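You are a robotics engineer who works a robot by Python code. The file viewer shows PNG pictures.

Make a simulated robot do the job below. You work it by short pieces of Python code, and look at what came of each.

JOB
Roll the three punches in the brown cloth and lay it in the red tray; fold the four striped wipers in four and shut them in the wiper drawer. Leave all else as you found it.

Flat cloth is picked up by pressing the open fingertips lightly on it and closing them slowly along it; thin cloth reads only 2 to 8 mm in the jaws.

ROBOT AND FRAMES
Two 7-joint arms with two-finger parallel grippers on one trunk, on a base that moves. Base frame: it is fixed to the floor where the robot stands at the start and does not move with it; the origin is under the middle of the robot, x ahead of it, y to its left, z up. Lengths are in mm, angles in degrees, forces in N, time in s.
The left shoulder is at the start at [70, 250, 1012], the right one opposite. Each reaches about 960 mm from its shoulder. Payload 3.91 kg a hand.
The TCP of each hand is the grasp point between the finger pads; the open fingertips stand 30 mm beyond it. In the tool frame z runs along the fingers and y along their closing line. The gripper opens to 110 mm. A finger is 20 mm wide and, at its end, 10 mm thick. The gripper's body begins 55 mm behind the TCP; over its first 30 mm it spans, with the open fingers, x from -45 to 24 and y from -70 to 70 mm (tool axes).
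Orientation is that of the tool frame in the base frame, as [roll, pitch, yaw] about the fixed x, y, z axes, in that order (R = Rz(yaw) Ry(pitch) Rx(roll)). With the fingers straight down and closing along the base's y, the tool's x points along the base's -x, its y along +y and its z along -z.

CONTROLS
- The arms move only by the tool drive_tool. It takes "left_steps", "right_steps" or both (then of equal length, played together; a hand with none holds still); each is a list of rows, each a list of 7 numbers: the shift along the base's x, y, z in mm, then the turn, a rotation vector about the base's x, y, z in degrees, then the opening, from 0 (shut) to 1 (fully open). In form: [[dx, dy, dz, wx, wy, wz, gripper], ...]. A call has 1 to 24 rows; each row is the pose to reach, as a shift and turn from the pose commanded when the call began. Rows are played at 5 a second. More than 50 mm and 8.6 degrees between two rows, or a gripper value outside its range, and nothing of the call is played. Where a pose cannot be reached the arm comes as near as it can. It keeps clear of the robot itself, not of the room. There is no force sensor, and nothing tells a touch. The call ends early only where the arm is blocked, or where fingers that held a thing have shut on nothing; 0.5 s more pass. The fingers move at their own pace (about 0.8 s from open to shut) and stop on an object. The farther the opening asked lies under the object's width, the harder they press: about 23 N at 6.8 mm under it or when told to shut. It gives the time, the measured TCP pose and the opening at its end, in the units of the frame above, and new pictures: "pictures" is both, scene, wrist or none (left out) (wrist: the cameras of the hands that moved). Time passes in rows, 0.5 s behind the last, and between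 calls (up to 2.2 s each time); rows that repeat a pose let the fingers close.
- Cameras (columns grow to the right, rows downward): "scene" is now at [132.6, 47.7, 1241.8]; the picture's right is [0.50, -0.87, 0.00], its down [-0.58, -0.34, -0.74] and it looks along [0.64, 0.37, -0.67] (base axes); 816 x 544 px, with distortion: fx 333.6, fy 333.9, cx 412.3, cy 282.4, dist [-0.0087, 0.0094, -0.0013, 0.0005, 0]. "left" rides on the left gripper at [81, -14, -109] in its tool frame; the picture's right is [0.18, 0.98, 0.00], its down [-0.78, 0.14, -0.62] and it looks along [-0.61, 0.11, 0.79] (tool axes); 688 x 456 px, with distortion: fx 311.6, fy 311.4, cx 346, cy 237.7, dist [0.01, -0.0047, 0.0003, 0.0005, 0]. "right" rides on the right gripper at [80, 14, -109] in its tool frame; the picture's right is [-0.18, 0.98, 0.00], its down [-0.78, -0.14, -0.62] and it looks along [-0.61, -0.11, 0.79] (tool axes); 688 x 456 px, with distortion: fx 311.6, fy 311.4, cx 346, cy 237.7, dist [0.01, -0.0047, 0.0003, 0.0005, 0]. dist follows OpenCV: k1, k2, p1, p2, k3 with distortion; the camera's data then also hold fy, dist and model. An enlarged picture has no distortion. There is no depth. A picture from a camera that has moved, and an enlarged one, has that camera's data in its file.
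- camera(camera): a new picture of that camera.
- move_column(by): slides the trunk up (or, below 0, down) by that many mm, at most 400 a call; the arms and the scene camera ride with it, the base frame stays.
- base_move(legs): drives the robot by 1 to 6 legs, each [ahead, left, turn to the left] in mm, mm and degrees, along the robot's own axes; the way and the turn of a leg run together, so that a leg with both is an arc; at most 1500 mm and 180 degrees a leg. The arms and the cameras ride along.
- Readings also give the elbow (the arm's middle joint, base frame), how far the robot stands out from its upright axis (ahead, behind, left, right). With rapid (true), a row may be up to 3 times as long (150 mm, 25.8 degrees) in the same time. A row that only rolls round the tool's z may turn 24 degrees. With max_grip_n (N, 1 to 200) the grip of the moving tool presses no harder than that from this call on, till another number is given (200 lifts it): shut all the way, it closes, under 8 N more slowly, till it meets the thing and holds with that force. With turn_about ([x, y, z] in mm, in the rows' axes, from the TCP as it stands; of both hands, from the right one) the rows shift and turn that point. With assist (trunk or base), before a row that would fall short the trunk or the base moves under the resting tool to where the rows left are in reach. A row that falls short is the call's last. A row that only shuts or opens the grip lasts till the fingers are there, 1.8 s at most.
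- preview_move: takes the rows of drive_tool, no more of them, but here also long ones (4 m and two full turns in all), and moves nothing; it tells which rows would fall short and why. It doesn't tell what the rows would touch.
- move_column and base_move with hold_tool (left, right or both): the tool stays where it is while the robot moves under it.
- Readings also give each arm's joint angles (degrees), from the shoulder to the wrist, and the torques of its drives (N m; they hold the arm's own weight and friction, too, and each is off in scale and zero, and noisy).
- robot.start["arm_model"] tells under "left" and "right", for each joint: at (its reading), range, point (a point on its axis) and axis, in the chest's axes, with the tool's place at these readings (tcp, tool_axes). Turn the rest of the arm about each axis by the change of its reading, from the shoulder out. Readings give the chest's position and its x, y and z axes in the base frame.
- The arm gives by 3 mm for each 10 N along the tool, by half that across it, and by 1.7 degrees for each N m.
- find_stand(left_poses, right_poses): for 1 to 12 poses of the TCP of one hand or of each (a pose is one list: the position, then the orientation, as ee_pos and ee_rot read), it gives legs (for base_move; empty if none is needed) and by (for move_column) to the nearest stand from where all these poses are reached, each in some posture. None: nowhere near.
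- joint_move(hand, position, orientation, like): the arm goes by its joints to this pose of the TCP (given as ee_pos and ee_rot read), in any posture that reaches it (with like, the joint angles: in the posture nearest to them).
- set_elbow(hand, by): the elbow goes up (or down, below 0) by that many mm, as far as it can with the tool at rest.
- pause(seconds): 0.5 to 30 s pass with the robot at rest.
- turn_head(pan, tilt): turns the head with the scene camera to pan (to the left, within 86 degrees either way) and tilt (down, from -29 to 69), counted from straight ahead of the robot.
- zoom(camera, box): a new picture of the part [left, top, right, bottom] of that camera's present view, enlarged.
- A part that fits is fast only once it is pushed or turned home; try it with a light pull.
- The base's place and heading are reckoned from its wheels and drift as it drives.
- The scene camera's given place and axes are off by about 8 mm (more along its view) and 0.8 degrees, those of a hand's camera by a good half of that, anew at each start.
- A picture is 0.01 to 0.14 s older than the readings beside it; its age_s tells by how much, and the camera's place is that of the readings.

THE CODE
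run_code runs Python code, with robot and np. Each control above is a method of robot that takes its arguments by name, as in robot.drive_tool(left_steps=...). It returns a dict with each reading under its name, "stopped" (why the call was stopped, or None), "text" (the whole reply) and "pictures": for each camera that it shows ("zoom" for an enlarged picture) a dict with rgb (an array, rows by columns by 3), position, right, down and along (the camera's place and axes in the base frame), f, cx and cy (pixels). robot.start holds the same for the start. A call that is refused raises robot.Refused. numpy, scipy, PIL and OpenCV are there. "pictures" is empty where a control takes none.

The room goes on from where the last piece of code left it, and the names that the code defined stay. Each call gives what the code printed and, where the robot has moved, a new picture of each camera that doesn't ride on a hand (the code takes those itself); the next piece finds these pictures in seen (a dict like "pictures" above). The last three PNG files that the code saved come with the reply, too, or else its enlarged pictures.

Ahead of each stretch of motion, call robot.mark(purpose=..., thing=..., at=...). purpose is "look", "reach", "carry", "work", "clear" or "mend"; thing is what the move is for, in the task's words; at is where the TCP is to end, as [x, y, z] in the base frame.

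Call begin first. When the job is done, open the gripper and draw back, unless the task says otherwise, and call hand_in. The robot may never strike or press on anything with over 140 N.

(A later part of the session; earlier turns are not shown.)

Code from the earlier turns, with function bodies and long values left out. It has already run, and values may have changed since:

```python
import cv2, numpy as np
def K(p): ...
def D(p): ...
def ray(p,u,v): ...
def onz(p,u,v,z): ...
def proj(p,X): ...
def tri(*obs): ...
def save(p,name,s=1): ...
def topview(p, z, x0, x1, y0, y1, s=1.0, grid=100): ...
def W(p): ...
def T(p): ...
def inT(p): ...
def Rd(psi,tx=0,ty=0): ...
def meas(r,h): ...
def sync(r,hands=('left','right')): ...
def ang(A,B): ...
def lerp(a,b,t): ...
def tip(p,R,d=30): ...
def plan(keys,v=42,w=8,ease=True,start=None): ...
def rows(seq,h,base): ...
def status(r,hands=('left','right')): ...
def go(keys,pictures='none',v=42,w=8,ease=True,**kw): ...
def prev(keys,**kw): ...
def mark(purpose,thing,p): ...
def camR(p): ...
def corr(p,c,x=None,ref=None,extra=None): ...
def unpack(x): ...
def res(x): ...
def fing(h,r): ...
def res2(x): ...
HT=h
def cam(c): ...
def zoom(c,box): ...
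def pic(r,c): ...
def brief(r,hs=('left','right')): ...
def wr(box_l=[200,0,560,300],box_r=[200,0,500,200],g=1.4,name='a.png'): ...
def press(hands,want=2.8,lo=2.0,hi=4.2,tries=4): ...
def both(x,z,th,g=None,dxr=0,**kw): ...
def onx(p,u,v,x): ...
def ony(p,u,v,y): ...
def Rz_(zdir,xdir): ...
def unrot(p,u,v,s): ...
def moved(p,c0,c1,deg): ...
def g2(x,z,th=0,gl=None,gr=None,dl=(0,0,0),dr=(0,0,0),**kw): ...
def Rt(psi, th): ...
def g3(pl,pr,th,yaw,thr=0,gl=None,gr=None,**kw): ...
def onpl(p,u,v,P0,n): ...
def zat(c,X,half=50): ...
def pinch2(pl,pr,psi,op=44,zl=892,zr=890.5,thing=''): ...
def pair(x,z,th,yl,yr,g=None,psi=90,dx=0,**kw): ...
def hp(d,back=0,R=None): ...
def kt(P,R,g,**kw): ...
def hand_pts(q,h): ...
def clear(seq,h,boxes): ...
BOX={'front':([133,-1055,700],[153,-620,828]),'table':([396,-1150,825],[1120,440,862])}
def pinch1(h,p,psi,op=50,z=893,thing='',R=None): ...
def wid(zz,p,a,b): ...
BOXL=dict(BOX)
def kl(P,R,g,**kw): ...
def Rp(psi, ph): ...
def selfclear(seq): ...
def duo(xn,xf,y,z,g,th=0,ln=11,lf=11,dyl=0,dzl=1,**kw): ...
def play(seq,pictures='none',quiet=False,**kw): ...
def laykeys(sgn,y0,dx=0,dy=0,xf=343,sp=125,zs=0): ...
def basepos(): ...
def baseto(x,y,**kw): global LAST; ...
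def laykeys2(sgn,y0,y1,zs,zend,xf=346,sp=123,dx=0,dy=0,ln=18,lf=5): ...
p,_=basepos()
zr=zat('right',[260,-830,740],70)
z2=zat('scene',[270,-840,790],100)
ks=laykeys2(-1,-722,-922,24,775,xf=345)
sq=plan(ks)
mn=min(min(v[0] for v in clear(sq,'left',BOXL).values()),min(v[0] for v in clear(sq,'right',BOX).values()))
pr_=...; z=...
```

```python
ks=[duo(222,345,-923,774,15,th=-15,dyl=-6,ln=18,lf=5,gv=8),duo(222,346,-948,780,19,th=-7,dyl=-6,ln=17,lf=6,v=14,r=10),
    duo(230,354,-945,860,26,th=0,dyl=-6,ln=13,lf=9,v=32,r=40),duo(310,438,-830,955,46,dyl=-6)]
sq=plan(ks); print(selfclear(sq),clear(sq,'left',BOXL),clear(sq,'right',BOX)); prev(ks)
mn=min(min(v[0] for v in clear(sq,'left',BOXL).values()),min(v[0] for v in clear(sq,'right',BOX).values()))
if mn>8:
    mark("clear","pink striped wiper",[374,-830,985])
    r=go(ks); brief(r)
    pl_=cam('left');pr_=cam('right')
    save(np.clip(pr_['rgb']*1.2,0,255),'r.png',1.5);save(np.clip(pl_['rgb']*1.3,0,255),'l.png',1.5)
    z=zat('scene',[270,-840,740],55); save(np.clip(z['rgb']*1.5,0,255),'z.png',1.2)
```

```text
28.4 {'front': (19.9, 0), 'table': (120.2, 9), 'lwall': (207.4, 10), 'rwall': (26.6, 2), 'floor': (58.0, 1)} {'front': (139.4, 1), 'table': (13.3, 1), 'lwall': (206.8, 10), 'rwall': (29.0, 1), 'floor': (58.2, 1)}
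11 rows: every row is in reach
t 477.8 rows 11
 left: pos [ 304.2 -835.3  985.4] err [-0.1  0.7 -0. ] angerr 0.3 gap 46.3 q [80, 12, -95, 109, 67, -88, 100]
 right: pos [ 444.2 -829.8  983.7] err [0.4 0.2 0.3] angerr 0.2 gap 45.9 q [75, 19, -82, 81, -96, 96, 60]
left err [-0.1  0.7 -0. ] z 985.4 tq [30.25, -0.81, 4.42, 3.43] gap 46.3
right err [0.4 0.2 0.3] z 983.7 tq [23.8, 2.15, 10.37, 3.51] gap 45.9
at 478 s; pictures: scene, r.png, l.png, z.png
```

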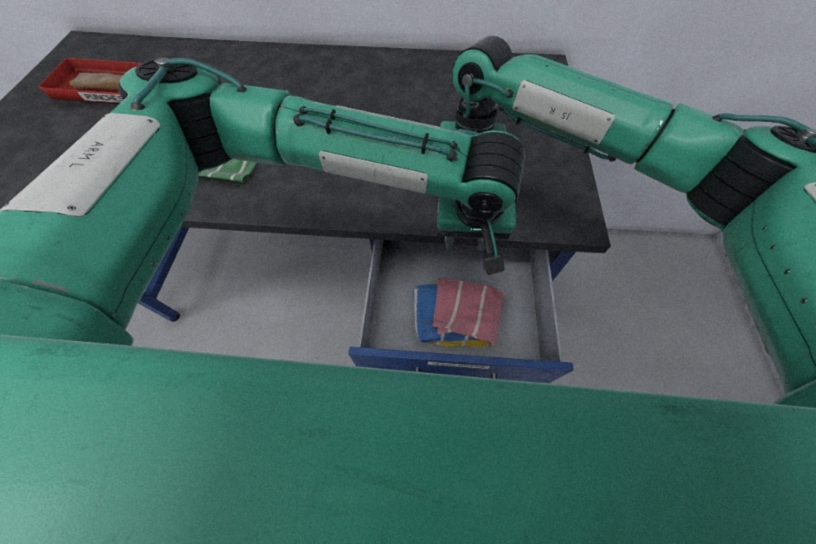

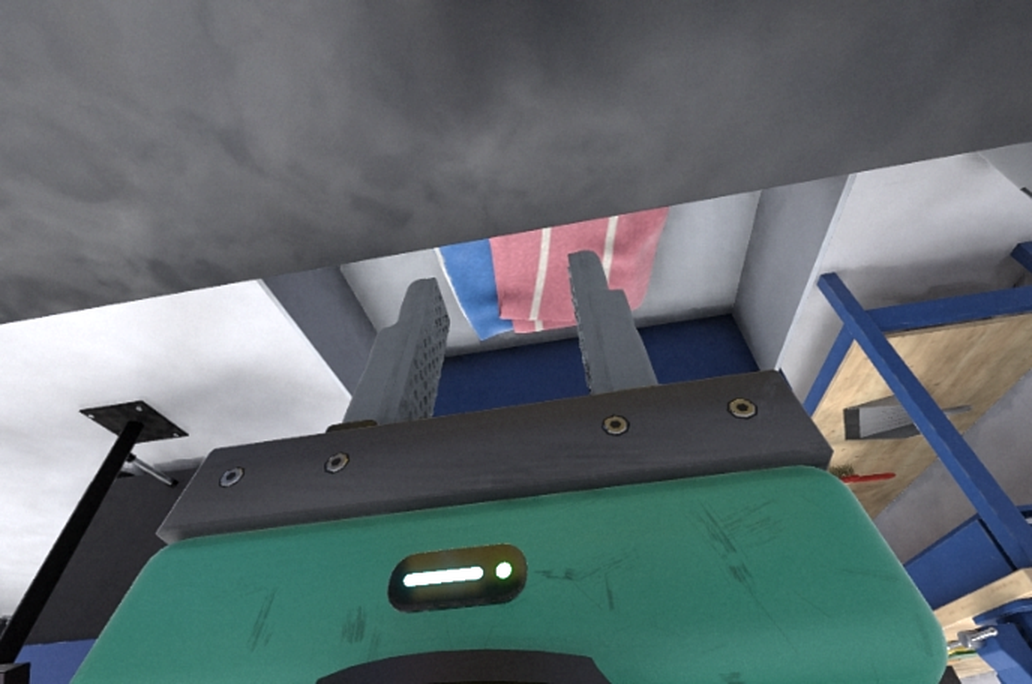

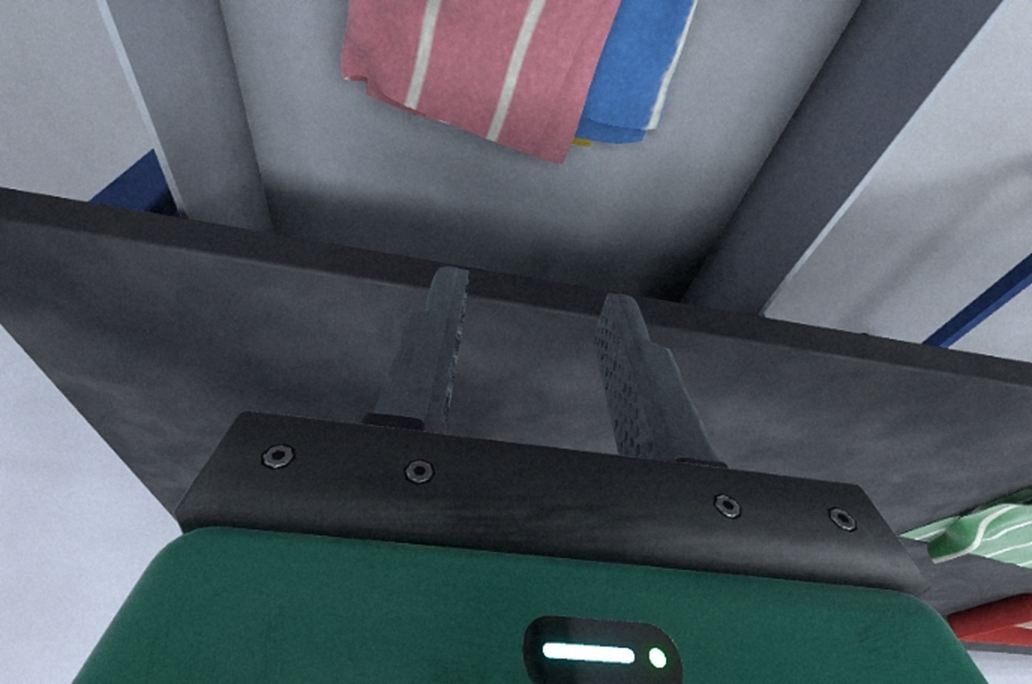

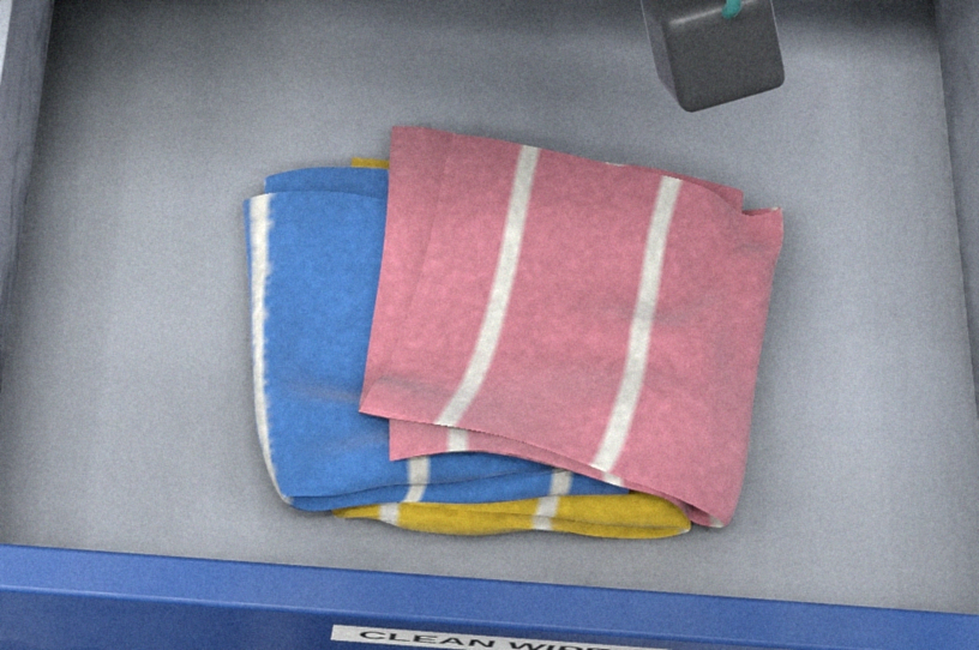

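```python
def duo2(pn,pf,z,g,yaw=0,ln=11,lf=11,**kw):
    Rl=Rp(180+yaw,ln);Rr=Rp(yaw,lf)
    return dict(left=(tip([*pn,z+1],Rl),Rl,g),right=(tip([*pf,z-1],Rr),Rr,g),**kw)
mark("reach","green striped wiper",[605,-190,895])
r=baseto(60,-270)
ks=[duo2([548,-184],[676,-200],935,46,yaw=-9)]
print(selfclear(plan(ks))); prev(ks+[duo2([548,-184],[676,-200],863,46,yaw=-9)])
z=zat('scene',[605,-190,HT],70); save(np.clip(topview(z,HT+3,480,730,-380,0,2.5,20)*1.4,0,255),'t.png',1.1)
```

```text
base None (array([  56.4, -279.7]), 13.2) [ 525.1 -343.5  985.3] [ 664.6 -337.8  983.1]
30.9
7 rows: every row is in reach
at 481 s; pictures: scene, t.png
```

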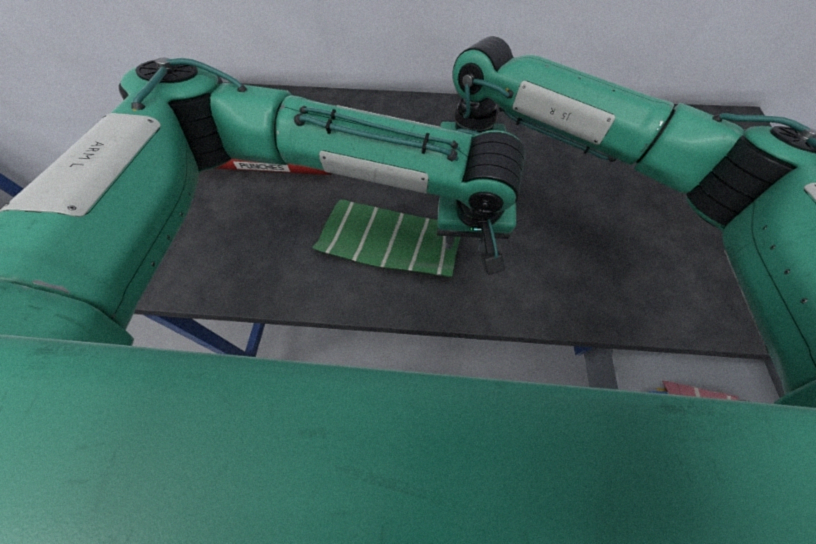

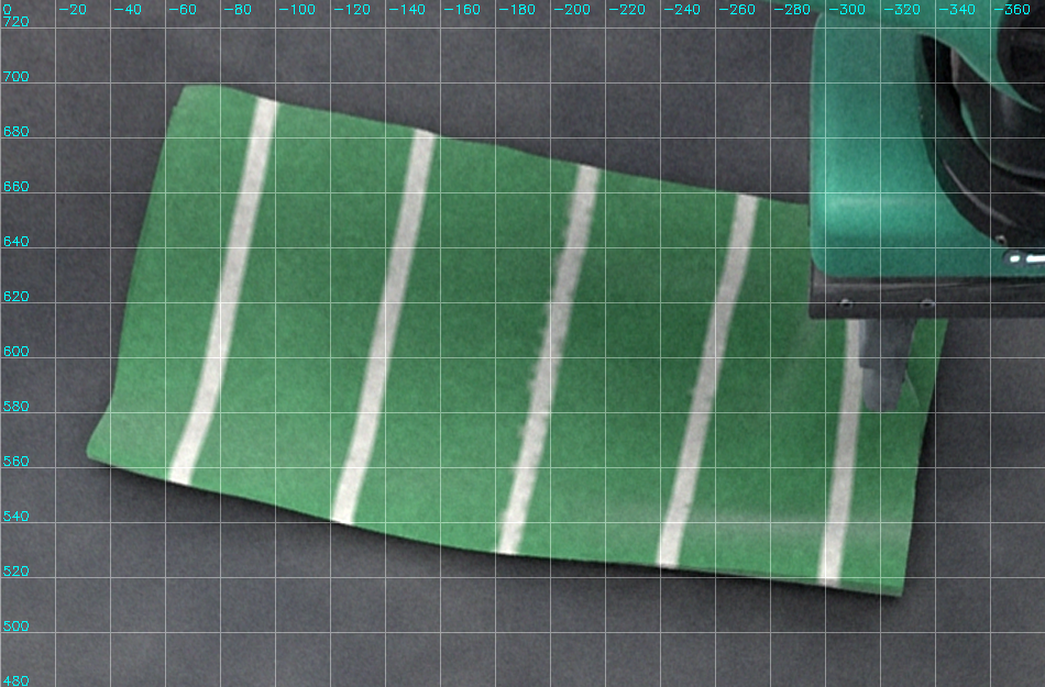

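```python
ks=[duo2([546,-186],[675,-206],930,46,yaw=-11)]
r=go(ks)
pl_=cam('left');pr_=cam('right')
save(np.clip(np.vstack([topview(pr_,HT+3,600,730,-380,-20,2.5,20)*1.2,topview(pl_,HT+5,490,650,-380,-20,2.5,20)*1.4]),0,255),'t.png',1.2)
z=zoom('right',[240,70,440,203]); save(np.clip((z['rgb']/255.)**0.7*255,0,255),'z.png',1.2)
z=zoom('right',[430,40,630,203]); save(np.clip((z['rgb']/255.)**0.7*255,0,255),'z2.png',1.2)
```

```text
t 482.8 rows 5
 left: pos [ 540.  -185.3  960.6] err [-0.4 -0.4  0.2] angerr 0.2 gap 46.3 q [80, 37, -99, 121, 64, -79, 79]
 right: pos [ 680.3 -207.7  958.5] err [-0.4 -0.6  0.1] angerr 0.1 gap 45.9 q [74, 1, -82, 63, -98, 93, 71]
at 483 s; pictures: scene, t.png, z.png, z2.png
```

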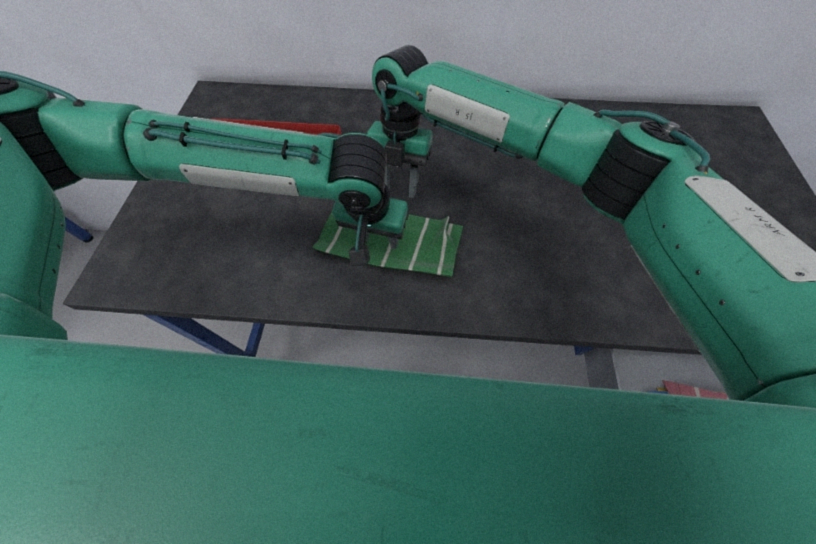

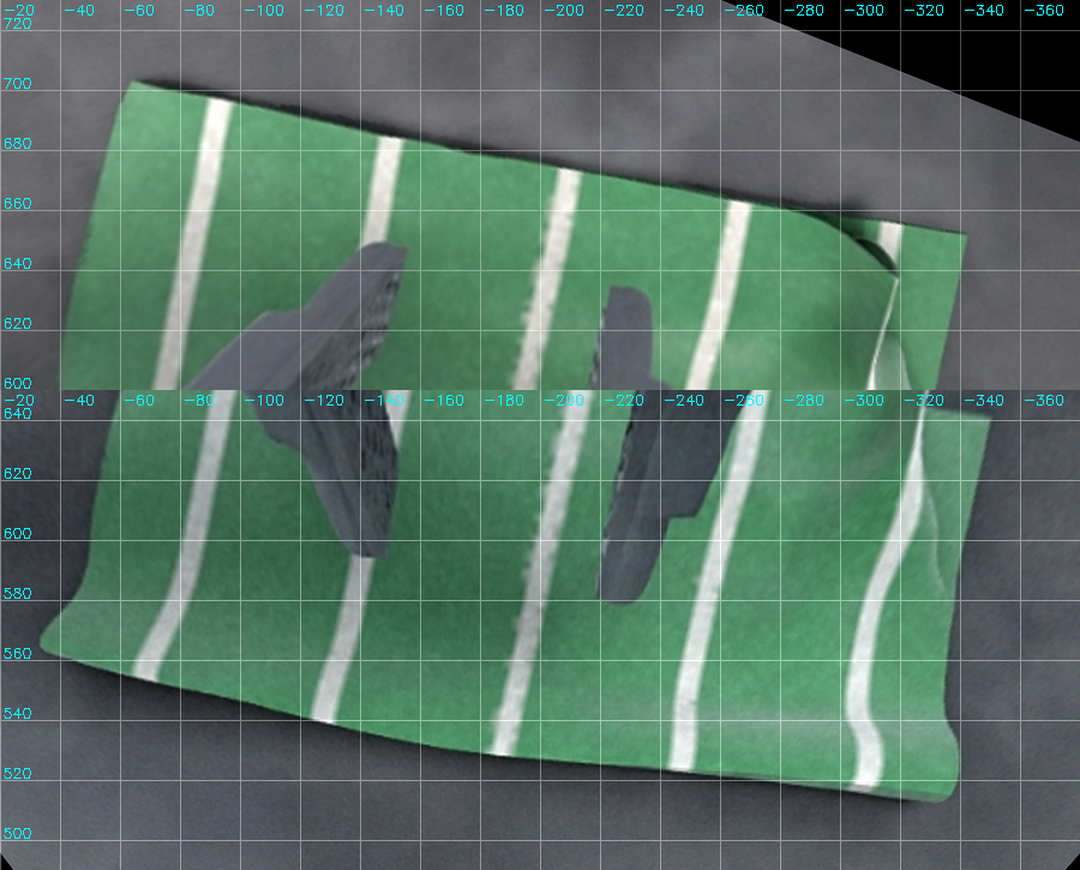

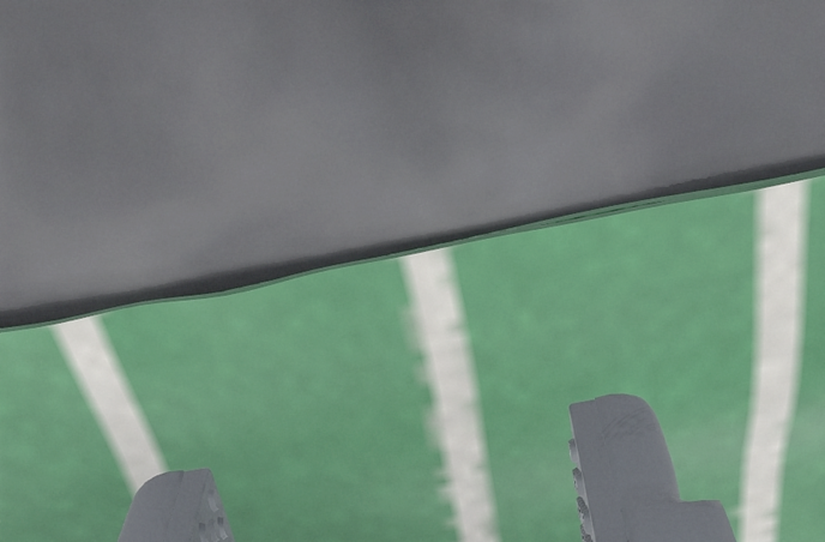

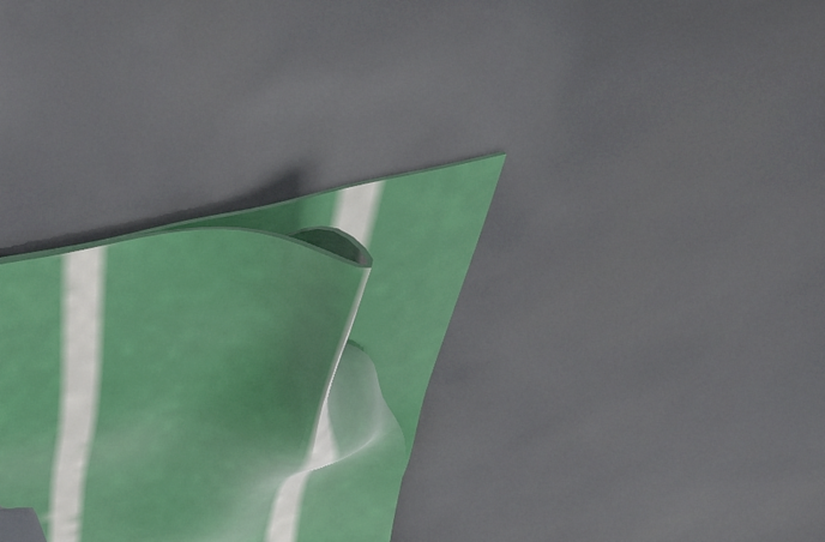

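```python
YW=-11
Rl=Rp(180+YW,12);Rr=Rp(YW,12)
hov=(tip([682,-206,900],Rr),Rr,42)
mark("reach","green striped wiper",tip([550,-191,865],Rl))
ks=[dict(left=(tip([550,-191,882],Rl),Rl,46),right=hov,v=24),dict(left=(tip([550,-191,864.7],Rl),Rl,46),v=8)]
print(selfclear(plan(ks)))
r=go(ks,quiet=True); press(['left'],3.3,2.2,5)
mark("work","green striped wiper",tip([550,-191,875],Rl))
r=go([dict(left=(None,None,0),gv=5.5)],ease=False,quiet=True);brief(r,['left'])
r=go([dict(left=(tip([548,-191,877],Rp(180+YW,14)),Rp(180+YW,14),0),v=10)],quiet=True);brief(r,['left'])
pl_=cam('left');pr_=cam('right')
save(np.clip(topview(pr_,HT+3,600,730,-380,-20,2.5,10)*1.2,0,255),'t.png',1.2)
save(np.clip(pl_['rgb']*1.3,0,255),'l.png',1.5)
z=zoom('right',[245,110,445,243]); save(np.clip((z['rgb']/255.)**0.6*255,0,255),'z.png',1.2)
```

```text
35.2
left err [-0.4  0.5  3.1] z 897.1 tq [23.77, 2.43, 1.98, 3.79] gap 46.3
left err [0.5 0.2 3.1] z 897.1 tq [23.99, 2.79, 1.96, 3.9] gap 5.2
left err [0.1 0.5 0.5] z 906.6 tq [27.59, 1.63, 3.86, 4.78] gap 2.5
at 494 s; pictures: scene, t.png, l.png, z.png
```

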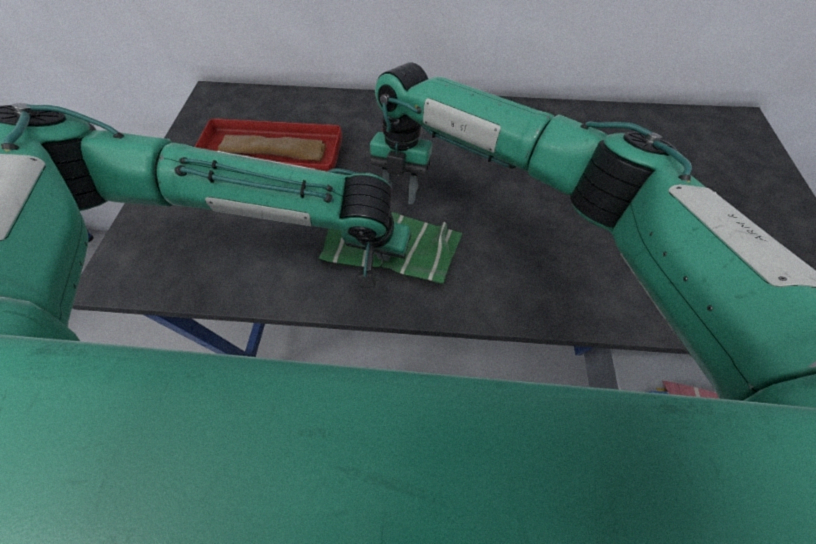

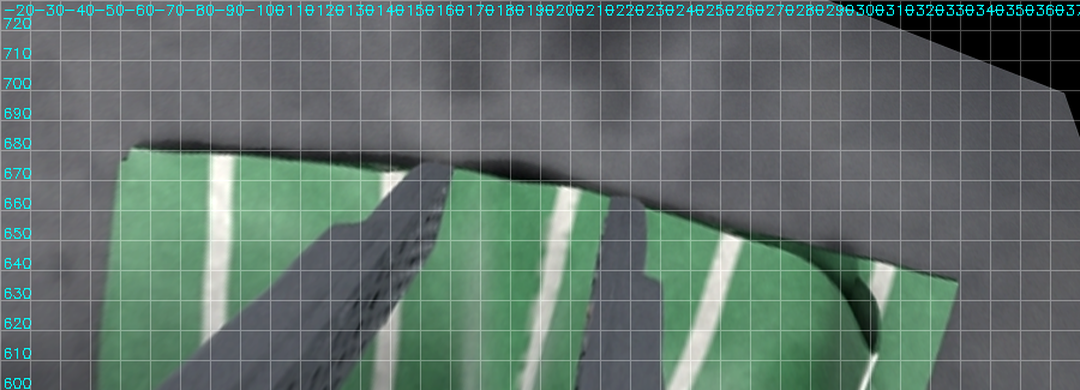

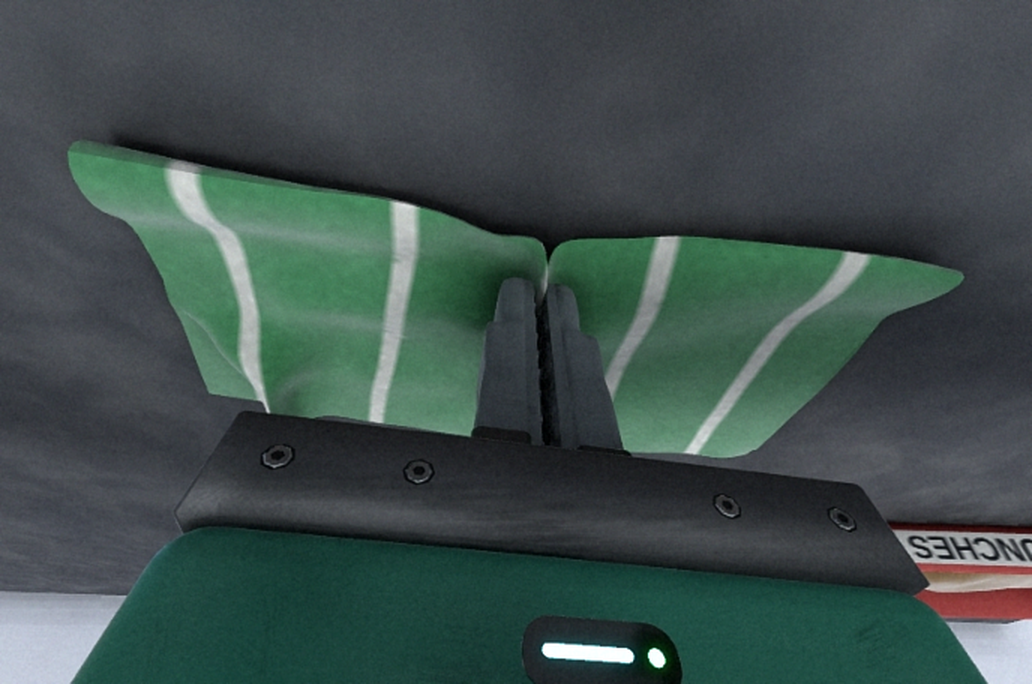

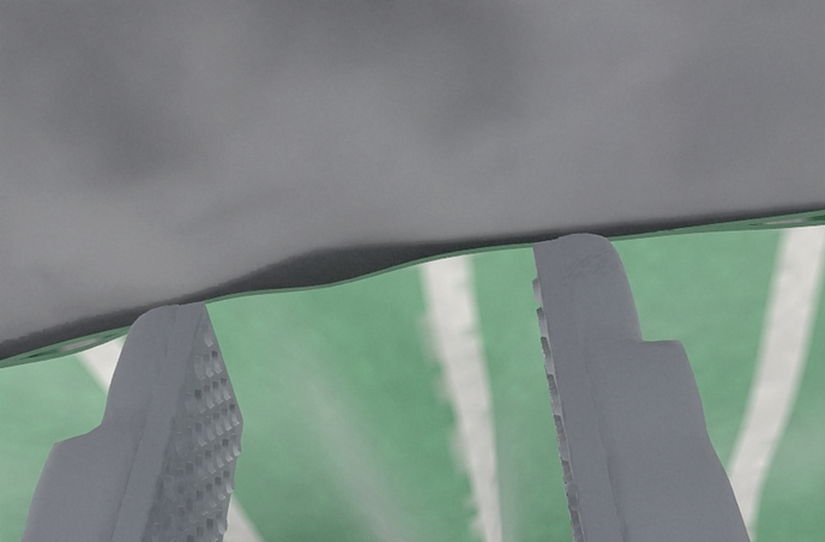

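```python
YW=-9.5
R13=Rp(YW,13)
ks=[dict(right=(tip([661,-196,882],R13),R13,44),v=22,r=6),dict(right=(tip([660,-196,863],R13),R13,44),v=8)]
print(selfclear(plan(ks)))
mark("reach","green striped wiper",tip([660,-196,864],R13))
r=go(ks,quiet=True); press(['right'],3.3,2.2,5)
mark("work","green striped wiper",tip([660,-196,864],R13))
r=go([dict(right=(None,None,0),gv=5.5)],ease=False,quiet=True);brief(r)
r=go([dict(right=(tip([660,-196,888],R13),R13,0),v=14)],quiet=True);brief(r)
pr_=cam('right')
save(np.clip(topview(pr_,HT+2,600,730,-380,-20,2.5,10)*1.2,0,255),'t.png',1.2)
z=zoom('right',[195,90,495,290]); save(np.clip((z['rgb']/255.)**0.7*255,0,255),'z.png',1.2)
```

```text
28.6
right err [0.7 0.8 3.4] z 895.6 tq [20.82, -0.99, 6.14, 2.97] gap 41.7
left err [-0.4  0.8  0.3] z 906.4 tq [27.44, 2.01, 3.86, 4.63] gap 2.5
right err [1.1 0.8 3.2] z 895.4 tq [21.37, -0.77, 6.52, 2.73] gap 2.7
left err [-0.2  0.9  0.4] z 906.5 tq [27.14, 2.11, 3.66, 4.72] gap 2.5
right err [0.7 0.1 0.2] z 917.4 tq [24.99, -1.73, 9.15, 3.75] gap 2.5
at 499 s; pictures: scene, t.png, z.png
```

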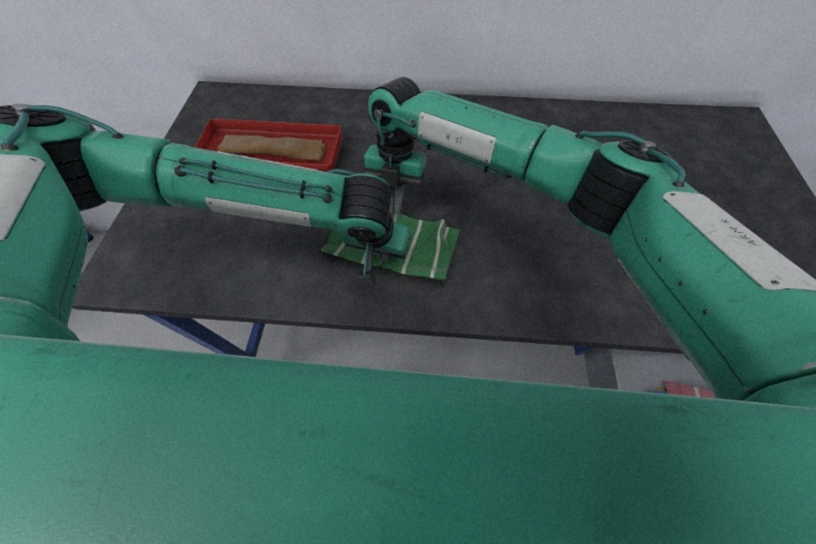

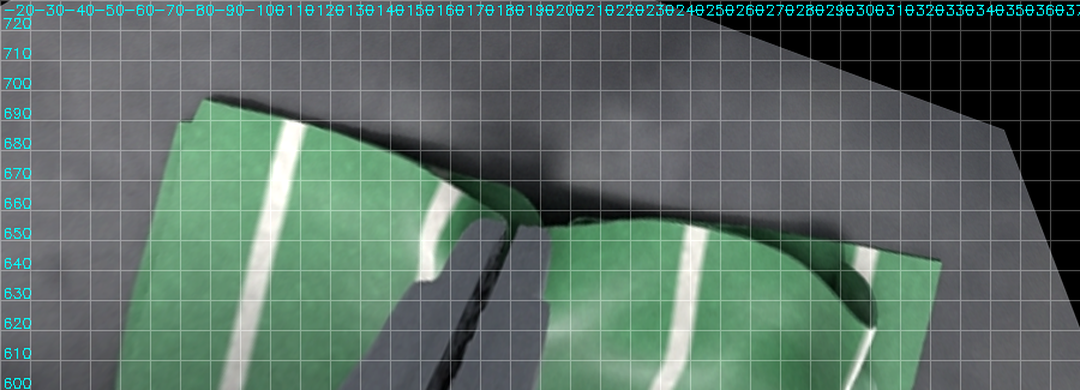

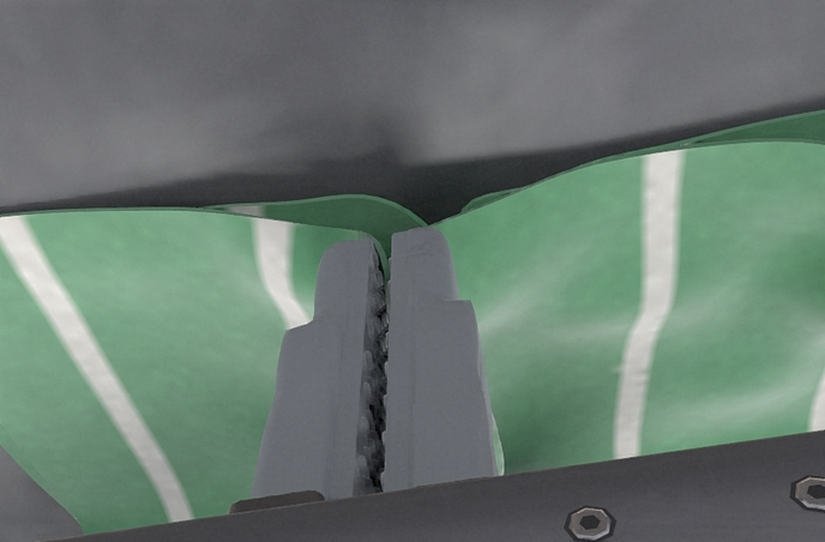

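```python
R21=Rp(YW,21);Rl17=Rp(169,17)
ks=[dict(left=(tip([548,-191,877],Rl17),Rl17,0),right=(tip([636,-192,888],R21),R21,0),v=14,r=8),dict(right=(tip([633,-191,877],R21),R21,0),v=10)]
print(selfclear(plan(ks))); prev(ks)
mark("work","green striped wiper",tip([633,-191,877],R21))
r=go(ks,quiet=True); brief(r)
pr_=cam('right')
save(np.clip(topview(pr_,HT+2,600,710,-340,-60,3.5,10)*1.2,0,255),'t.png',1.2)
z=zoom('right',[195,90,495,290]); save(np.clip((z['rgb']/255.)**0.7*255,0,255),'z.png',1.2)
```

```text
24.5
4 rows: every row is in reach
left err [0.3 0.6 0.6] z 906.3 tq [27.5, 1.75, 3.72, 5.11] gap 2.5
right err [ 0.5 -0.   0.2] z 905.2 tq [24.39, -1.17, 8.83, 4.27] gap 2.5
at 501 s; pictures: scene, t.png, z.png
```

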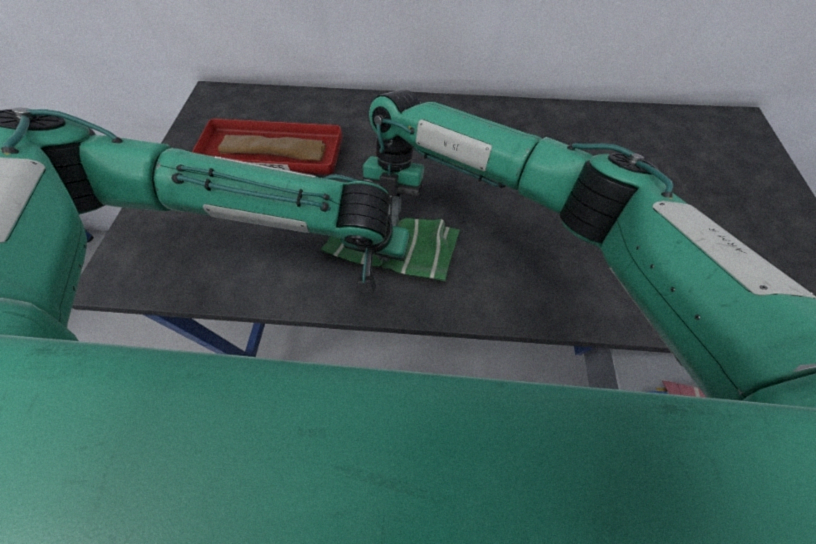

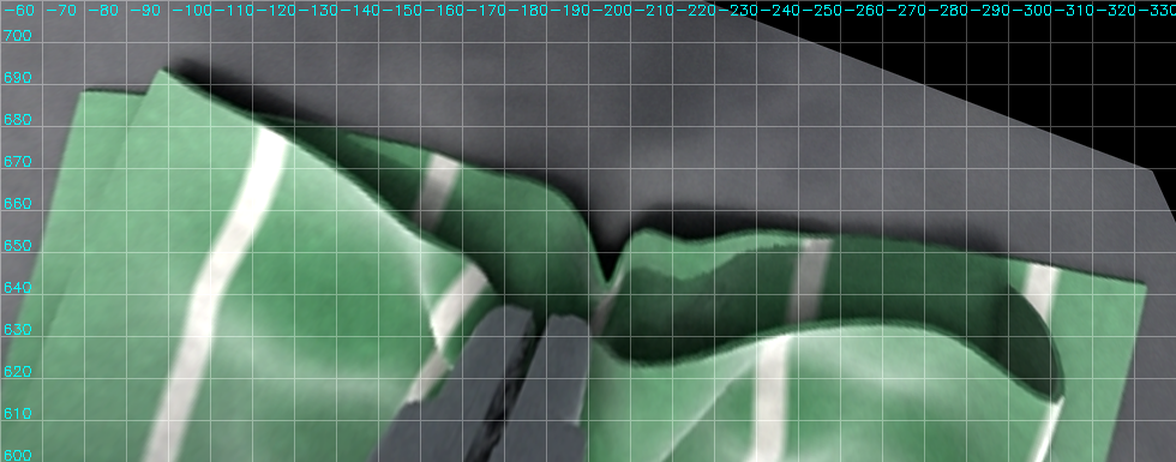

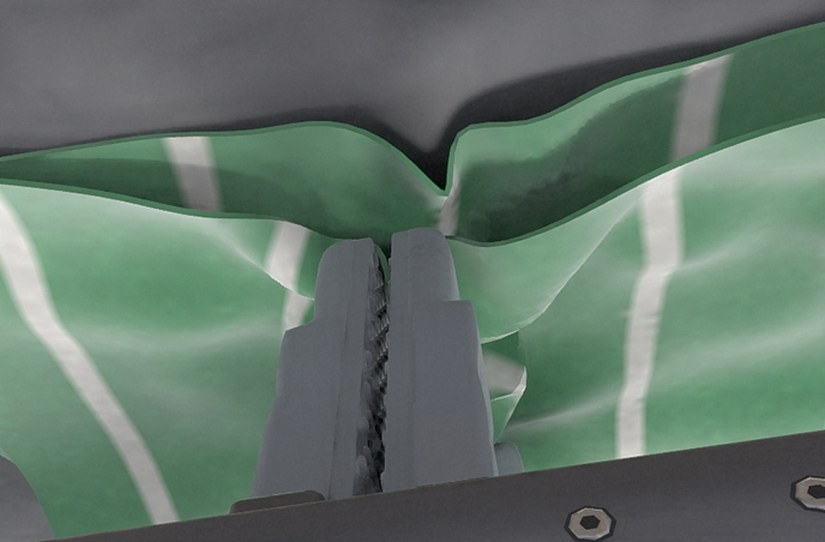

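```python
R16=Rp(YW,16)
ks=[dict(right=(tip([635,-192,879],R21),R21,14),gv=12),dict(right=(tip([649,-204,882],R16),R16,36),gv=12,v=10,r=3),dict(right=(tip([651,-205,863.4],R16),R16,36),v=8)]
print(selfclear(plan(ks)))
mark("reach","green striped wiper",tip([651,-205,864],R16))
r=go(ks,quiet=True); press(['right'],3.0,2.0,5)
z=zoom('right',[165,100,525,340]); save(np.clip((z['rgb']/255.)**0.7*255,0,255),'z0.png',1.2)
mark("work","green striped wiper",tip([651,-205,864],R16))
r=go([dict(right=(None,None,0),gv=5.5)],ease=False,quiet=True);brief(r)
z=zoom('right',[165,100,525,340]); save(np.clip((z['rgb']/255.)**0.7*255,0,255),'z.png',1.2)
```

```text
25.3
right err [0.3 0.3 3.9] z 896.1 tq [20.62, -0.76, 6.06, 2.8] gap 35.6
left err [-0.   0.   0.9] z 906.6 tq [26.83, 2.05, 3.51, 5.26] gap 2.5
right err [0.6 0.5 3.7] z 895.9 tq [19.49, 0.68, 6.07, 2.8] gap 2.7
at 506 s; pictures: scene, z0.png, z.png
```

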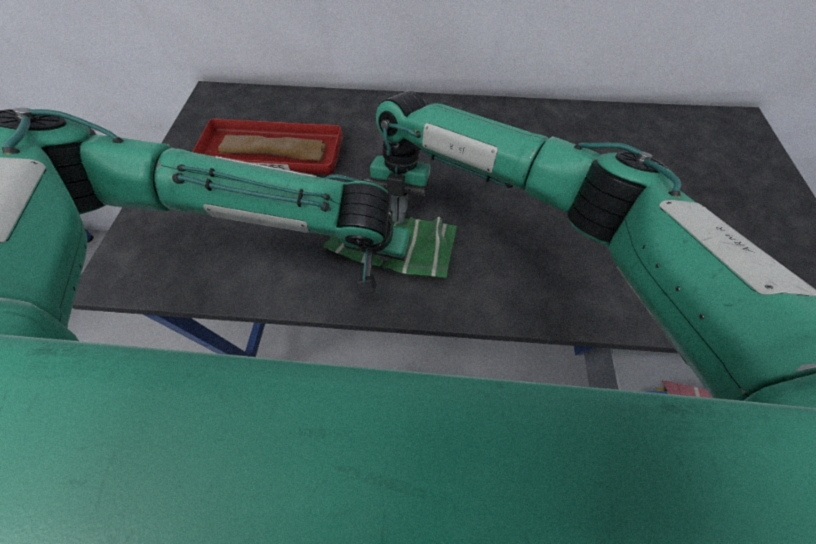

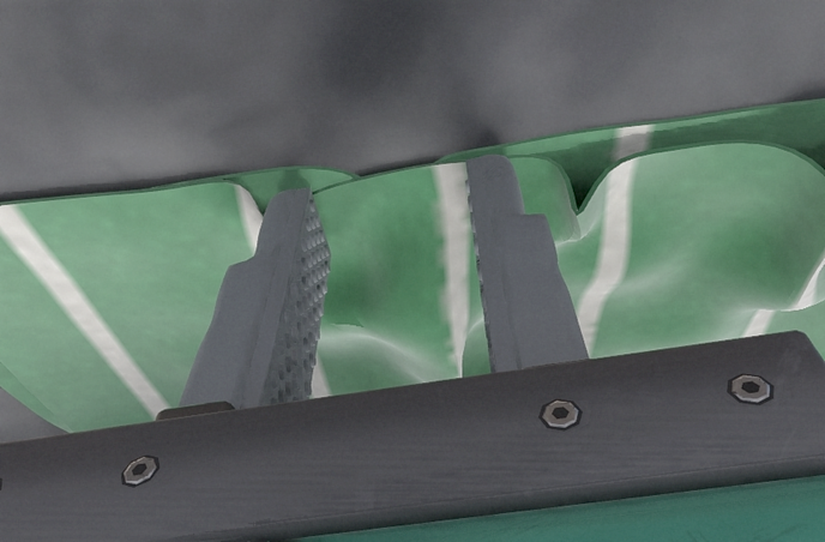

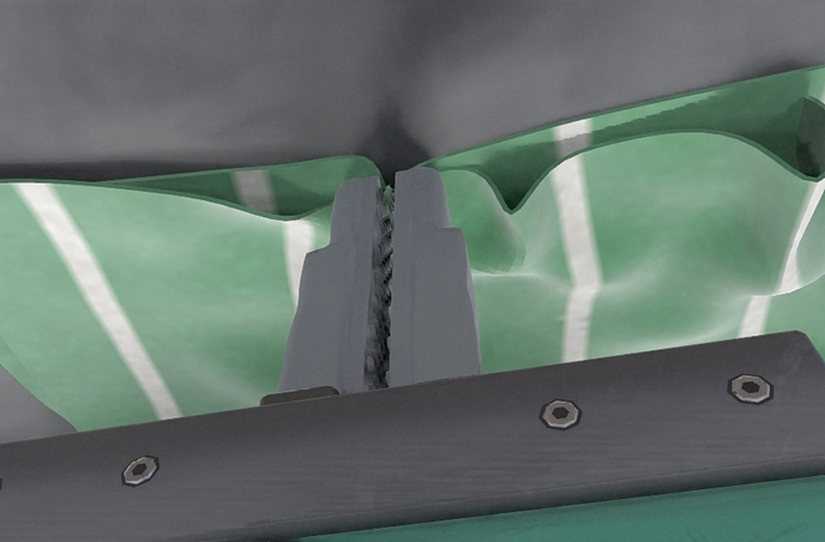

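```python
r=go([dict(left=(tip([546,-191,900],Rl17),Rl17,0),right=(tip([653,-205,898],R16),R16,0),v=14)],quiet=True); brief(r)
z=zoom('right',[195,90,495,290]); save(np.clip((z['rgb']/255.)**0.7*255,0,255),'z.png',1.2)
pr_=cam('right');save(np.clip(pr_['rgb']*1.2,0,255),'r.png',1.5)
```

```text
left err [ 0.3 -0.2  1.1] z 929.8 tq [26.01, 1.26, 3.48, 5.24] gap 2.5
right err [0.2 0.3 0.3] z 927.1 tq [24.91, -0.16, 9.13, 3.85] gap 2.5
at 507 s; pictures: scene, z.png, r.png
```

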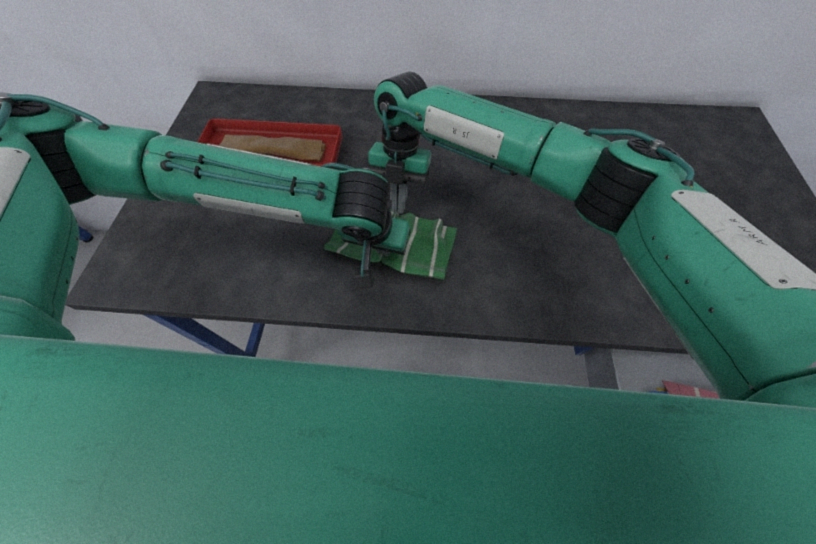

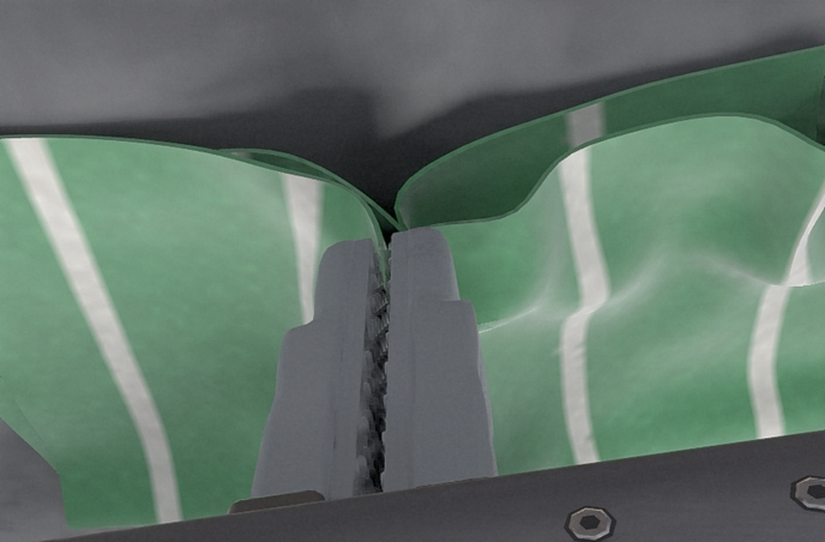

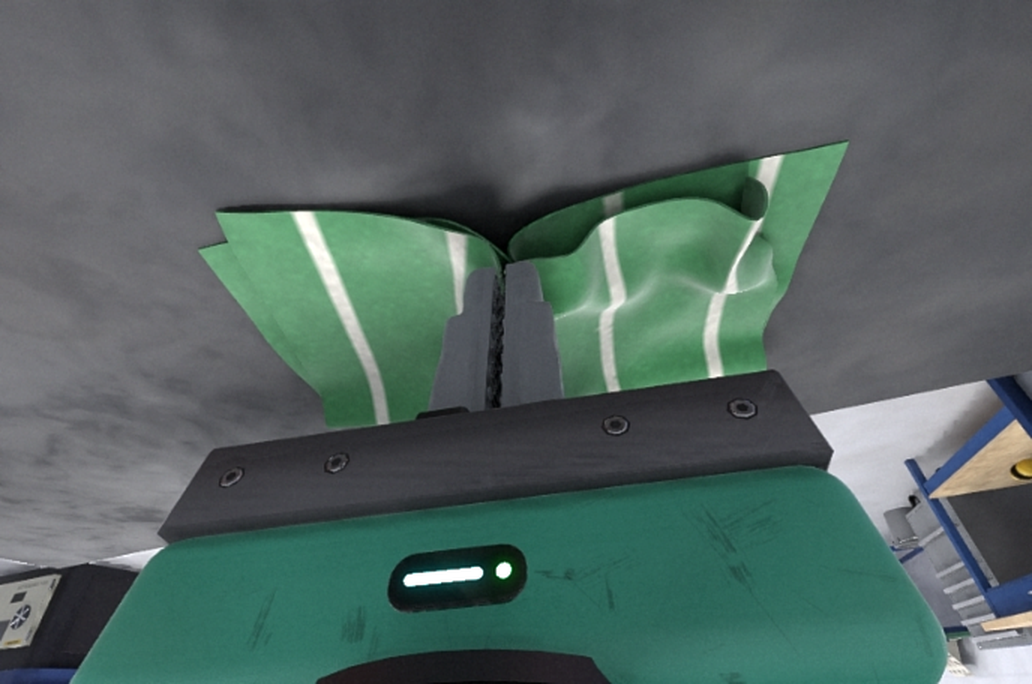

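```python
ks=[dict(right=(tip([643,-202,897],R16),R16,0),v=14),dict(right=(tip([643,-202,897],R16),R16,20),gv=12),dict(right=(tip([690,-211,893],R16),R16,26),v=20,r=8)]
print(selfclear(plan(ks)))
mark("mend","green striped wiper",tip([690,-211,893],R16))
r=go(ks,quiet=True); brief(r)
zA=zoom('right',[225,140,465,300]); save(np.clip((zA['rgb']/255.)**0.7*255,0,255),'z.png',1.2)
pr_=cam('right');save(np.clip(pr_['rgb']*1.2,0,255),'r.png',1.5)
zS=zat('scene',[650,-205,875],25); save(np.clip(zS['rgb']*1.5,0,255),'z2.png',1.2)
```

```text
23.4
left err [-0.1 -0.2  0.8] z 929.5 tq [27.03, 2.07, 3.67, 4.71] gap 2.5
right err [-0.1 -0.4  0.2] z 922.0 tq [25.7, -0.45, 7.77, 3.94] gap 26.5
at 509 s; pictures: scene, z.png, r.png, z2.png
```

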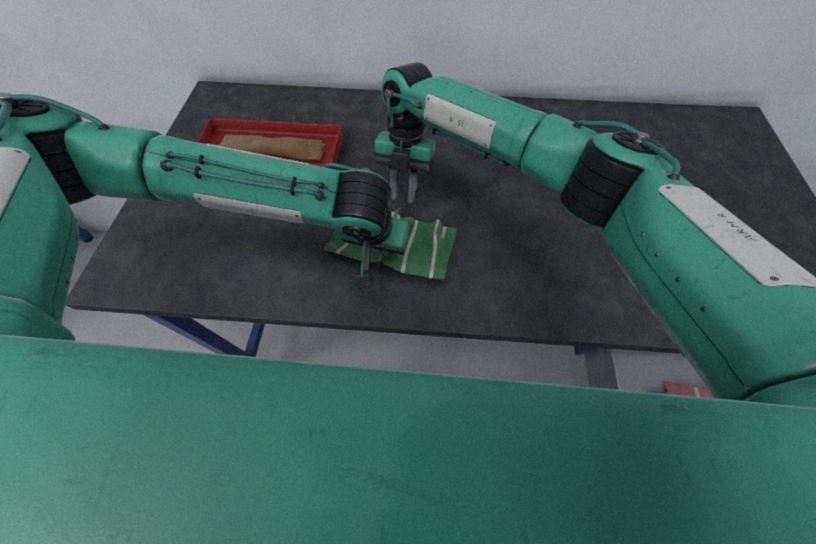

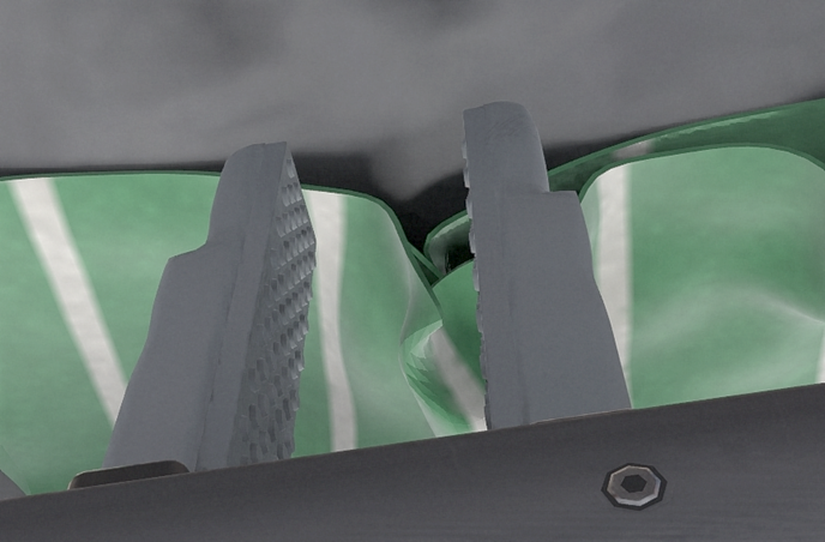

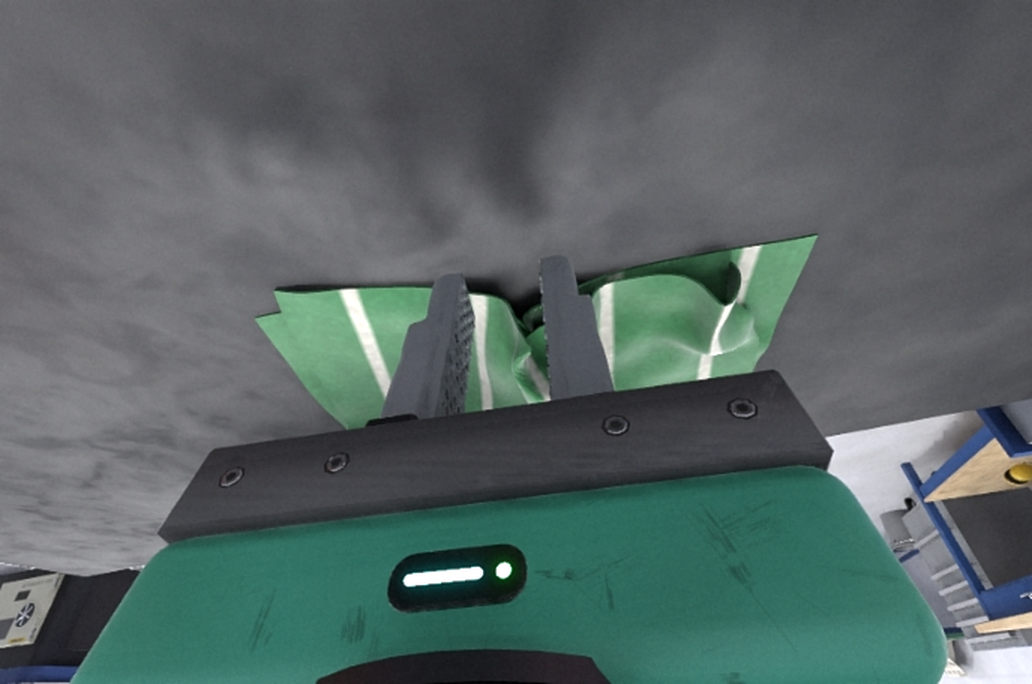

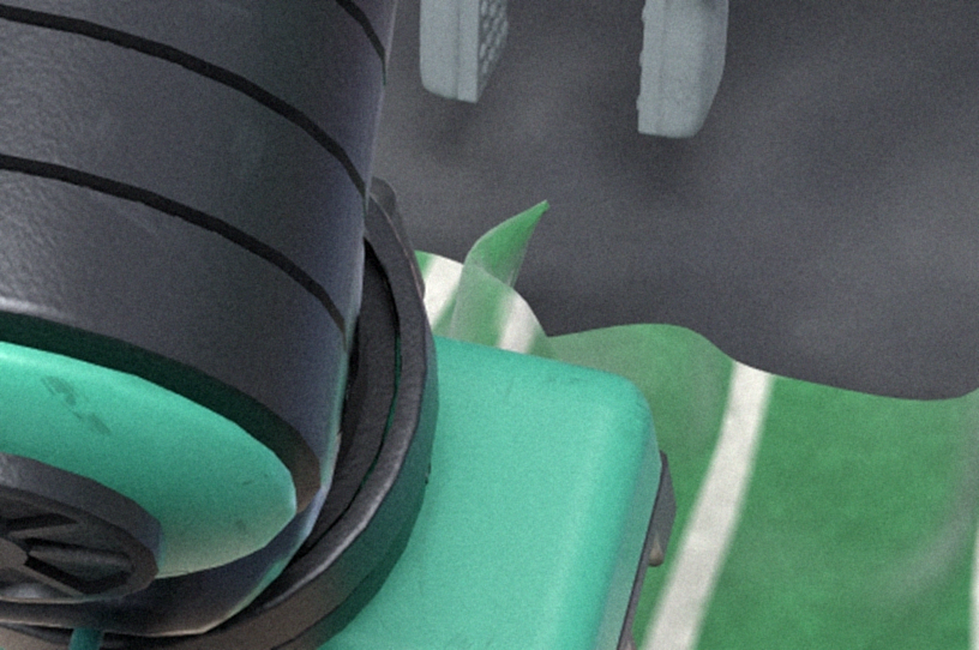

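```python
print('apex',tri((zA,443/1.2,323/1.2),(zS,546/1.2,203/1.2)))
print('top stripe R',tri((zA,612/1.2,165/1.2),(zS,752/1.2,368/1.2)))
print('top stripe L',tri((zA,325/1.2,193/1.2),(zS,445/1.2,260/1.2)))
print('bottom corners',onz(pr_,817/1.5,236/1.5,HT+1),onz(pr_,256/1.5,318/1.5,HT+1),'top L corner',onz(pr_,274/1.5,291/1.5,HT+3))
print('bottom stripe R',onz(zA,632/1.2,145/1.2,HT+1.5))
def sideview(p,P0,yaw,s0,s1,z0,z1,sc=6):
    a=np.radians(yaw); e=np.array([-np.sin(a),np.cos(a),0])
    ss=s1-(np.arange(int((s1-s0)*sc))+.5)/sc; zs=z1-(np.arange(int((z1-z0)*sc))+.5)/sc
    S,Z=np.meshgrid(ss,zs); P=np.array([*P0,0])+S.ravel()[:,None]*e; P[:,2]=Z.ravel()
    uv=proj(p,P); im=cv2.remap(np.ascontiguousarray(p['rgb']).astype(np.uint8),uv[:,0].reshape(S.shape).astype(np.float32),uv[:,1].reshape(S.shape).astype(np.float32),cv2.INTER_CUBIC)
    im=np.clip((im/255.)**.7*255,0,255).astype(np.uint8)
    for z_ in range(int(np.ceil(z0/10))*10,int(z1),10):
        r_=int((z1-z_)*sc); cv2.line(im,(0,r_),(12,r_),(255,255,0),1); cv2.putText(im,str(z_),(14,r_+4),0,.4,(255,255,0),1)
    for s_ in range(int(np.ceil(s0/10))*10,int(s1),10):
        c_=int((s1-s_)*sc); cv2.line(im,(c_,0),(c_,10),(255,255,0),1); cv2.putText(im,str(s_),(c_-10,22),0,.4,(255,255,0),1)
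    return im
save(sideview(zA,[660,-205],-9,-70,60,850,915,7),'sv.png',1)
```

```text
apex (array([ 658.5, -211.1,  897.5]), [1.7897657087044994, 1.7897657087044536])
top stripe R (array([ 651.7, -245.8,  865. ]), [1.8606865789795093, 1.8606865789794886])
top stripe L (array([ 669.1, -192.4,  868.3]), [1.2906988950572584, 1.2906988950572458])
bottom corners [ 643.4 -329.8  863.5] [689.7 -89.5 863.5] top L corner [ 701.9 -111.2  865.5]
bottom stripe R [ 654.5 -248.5  864. ]
at 509 s; pictures: sv.png
```

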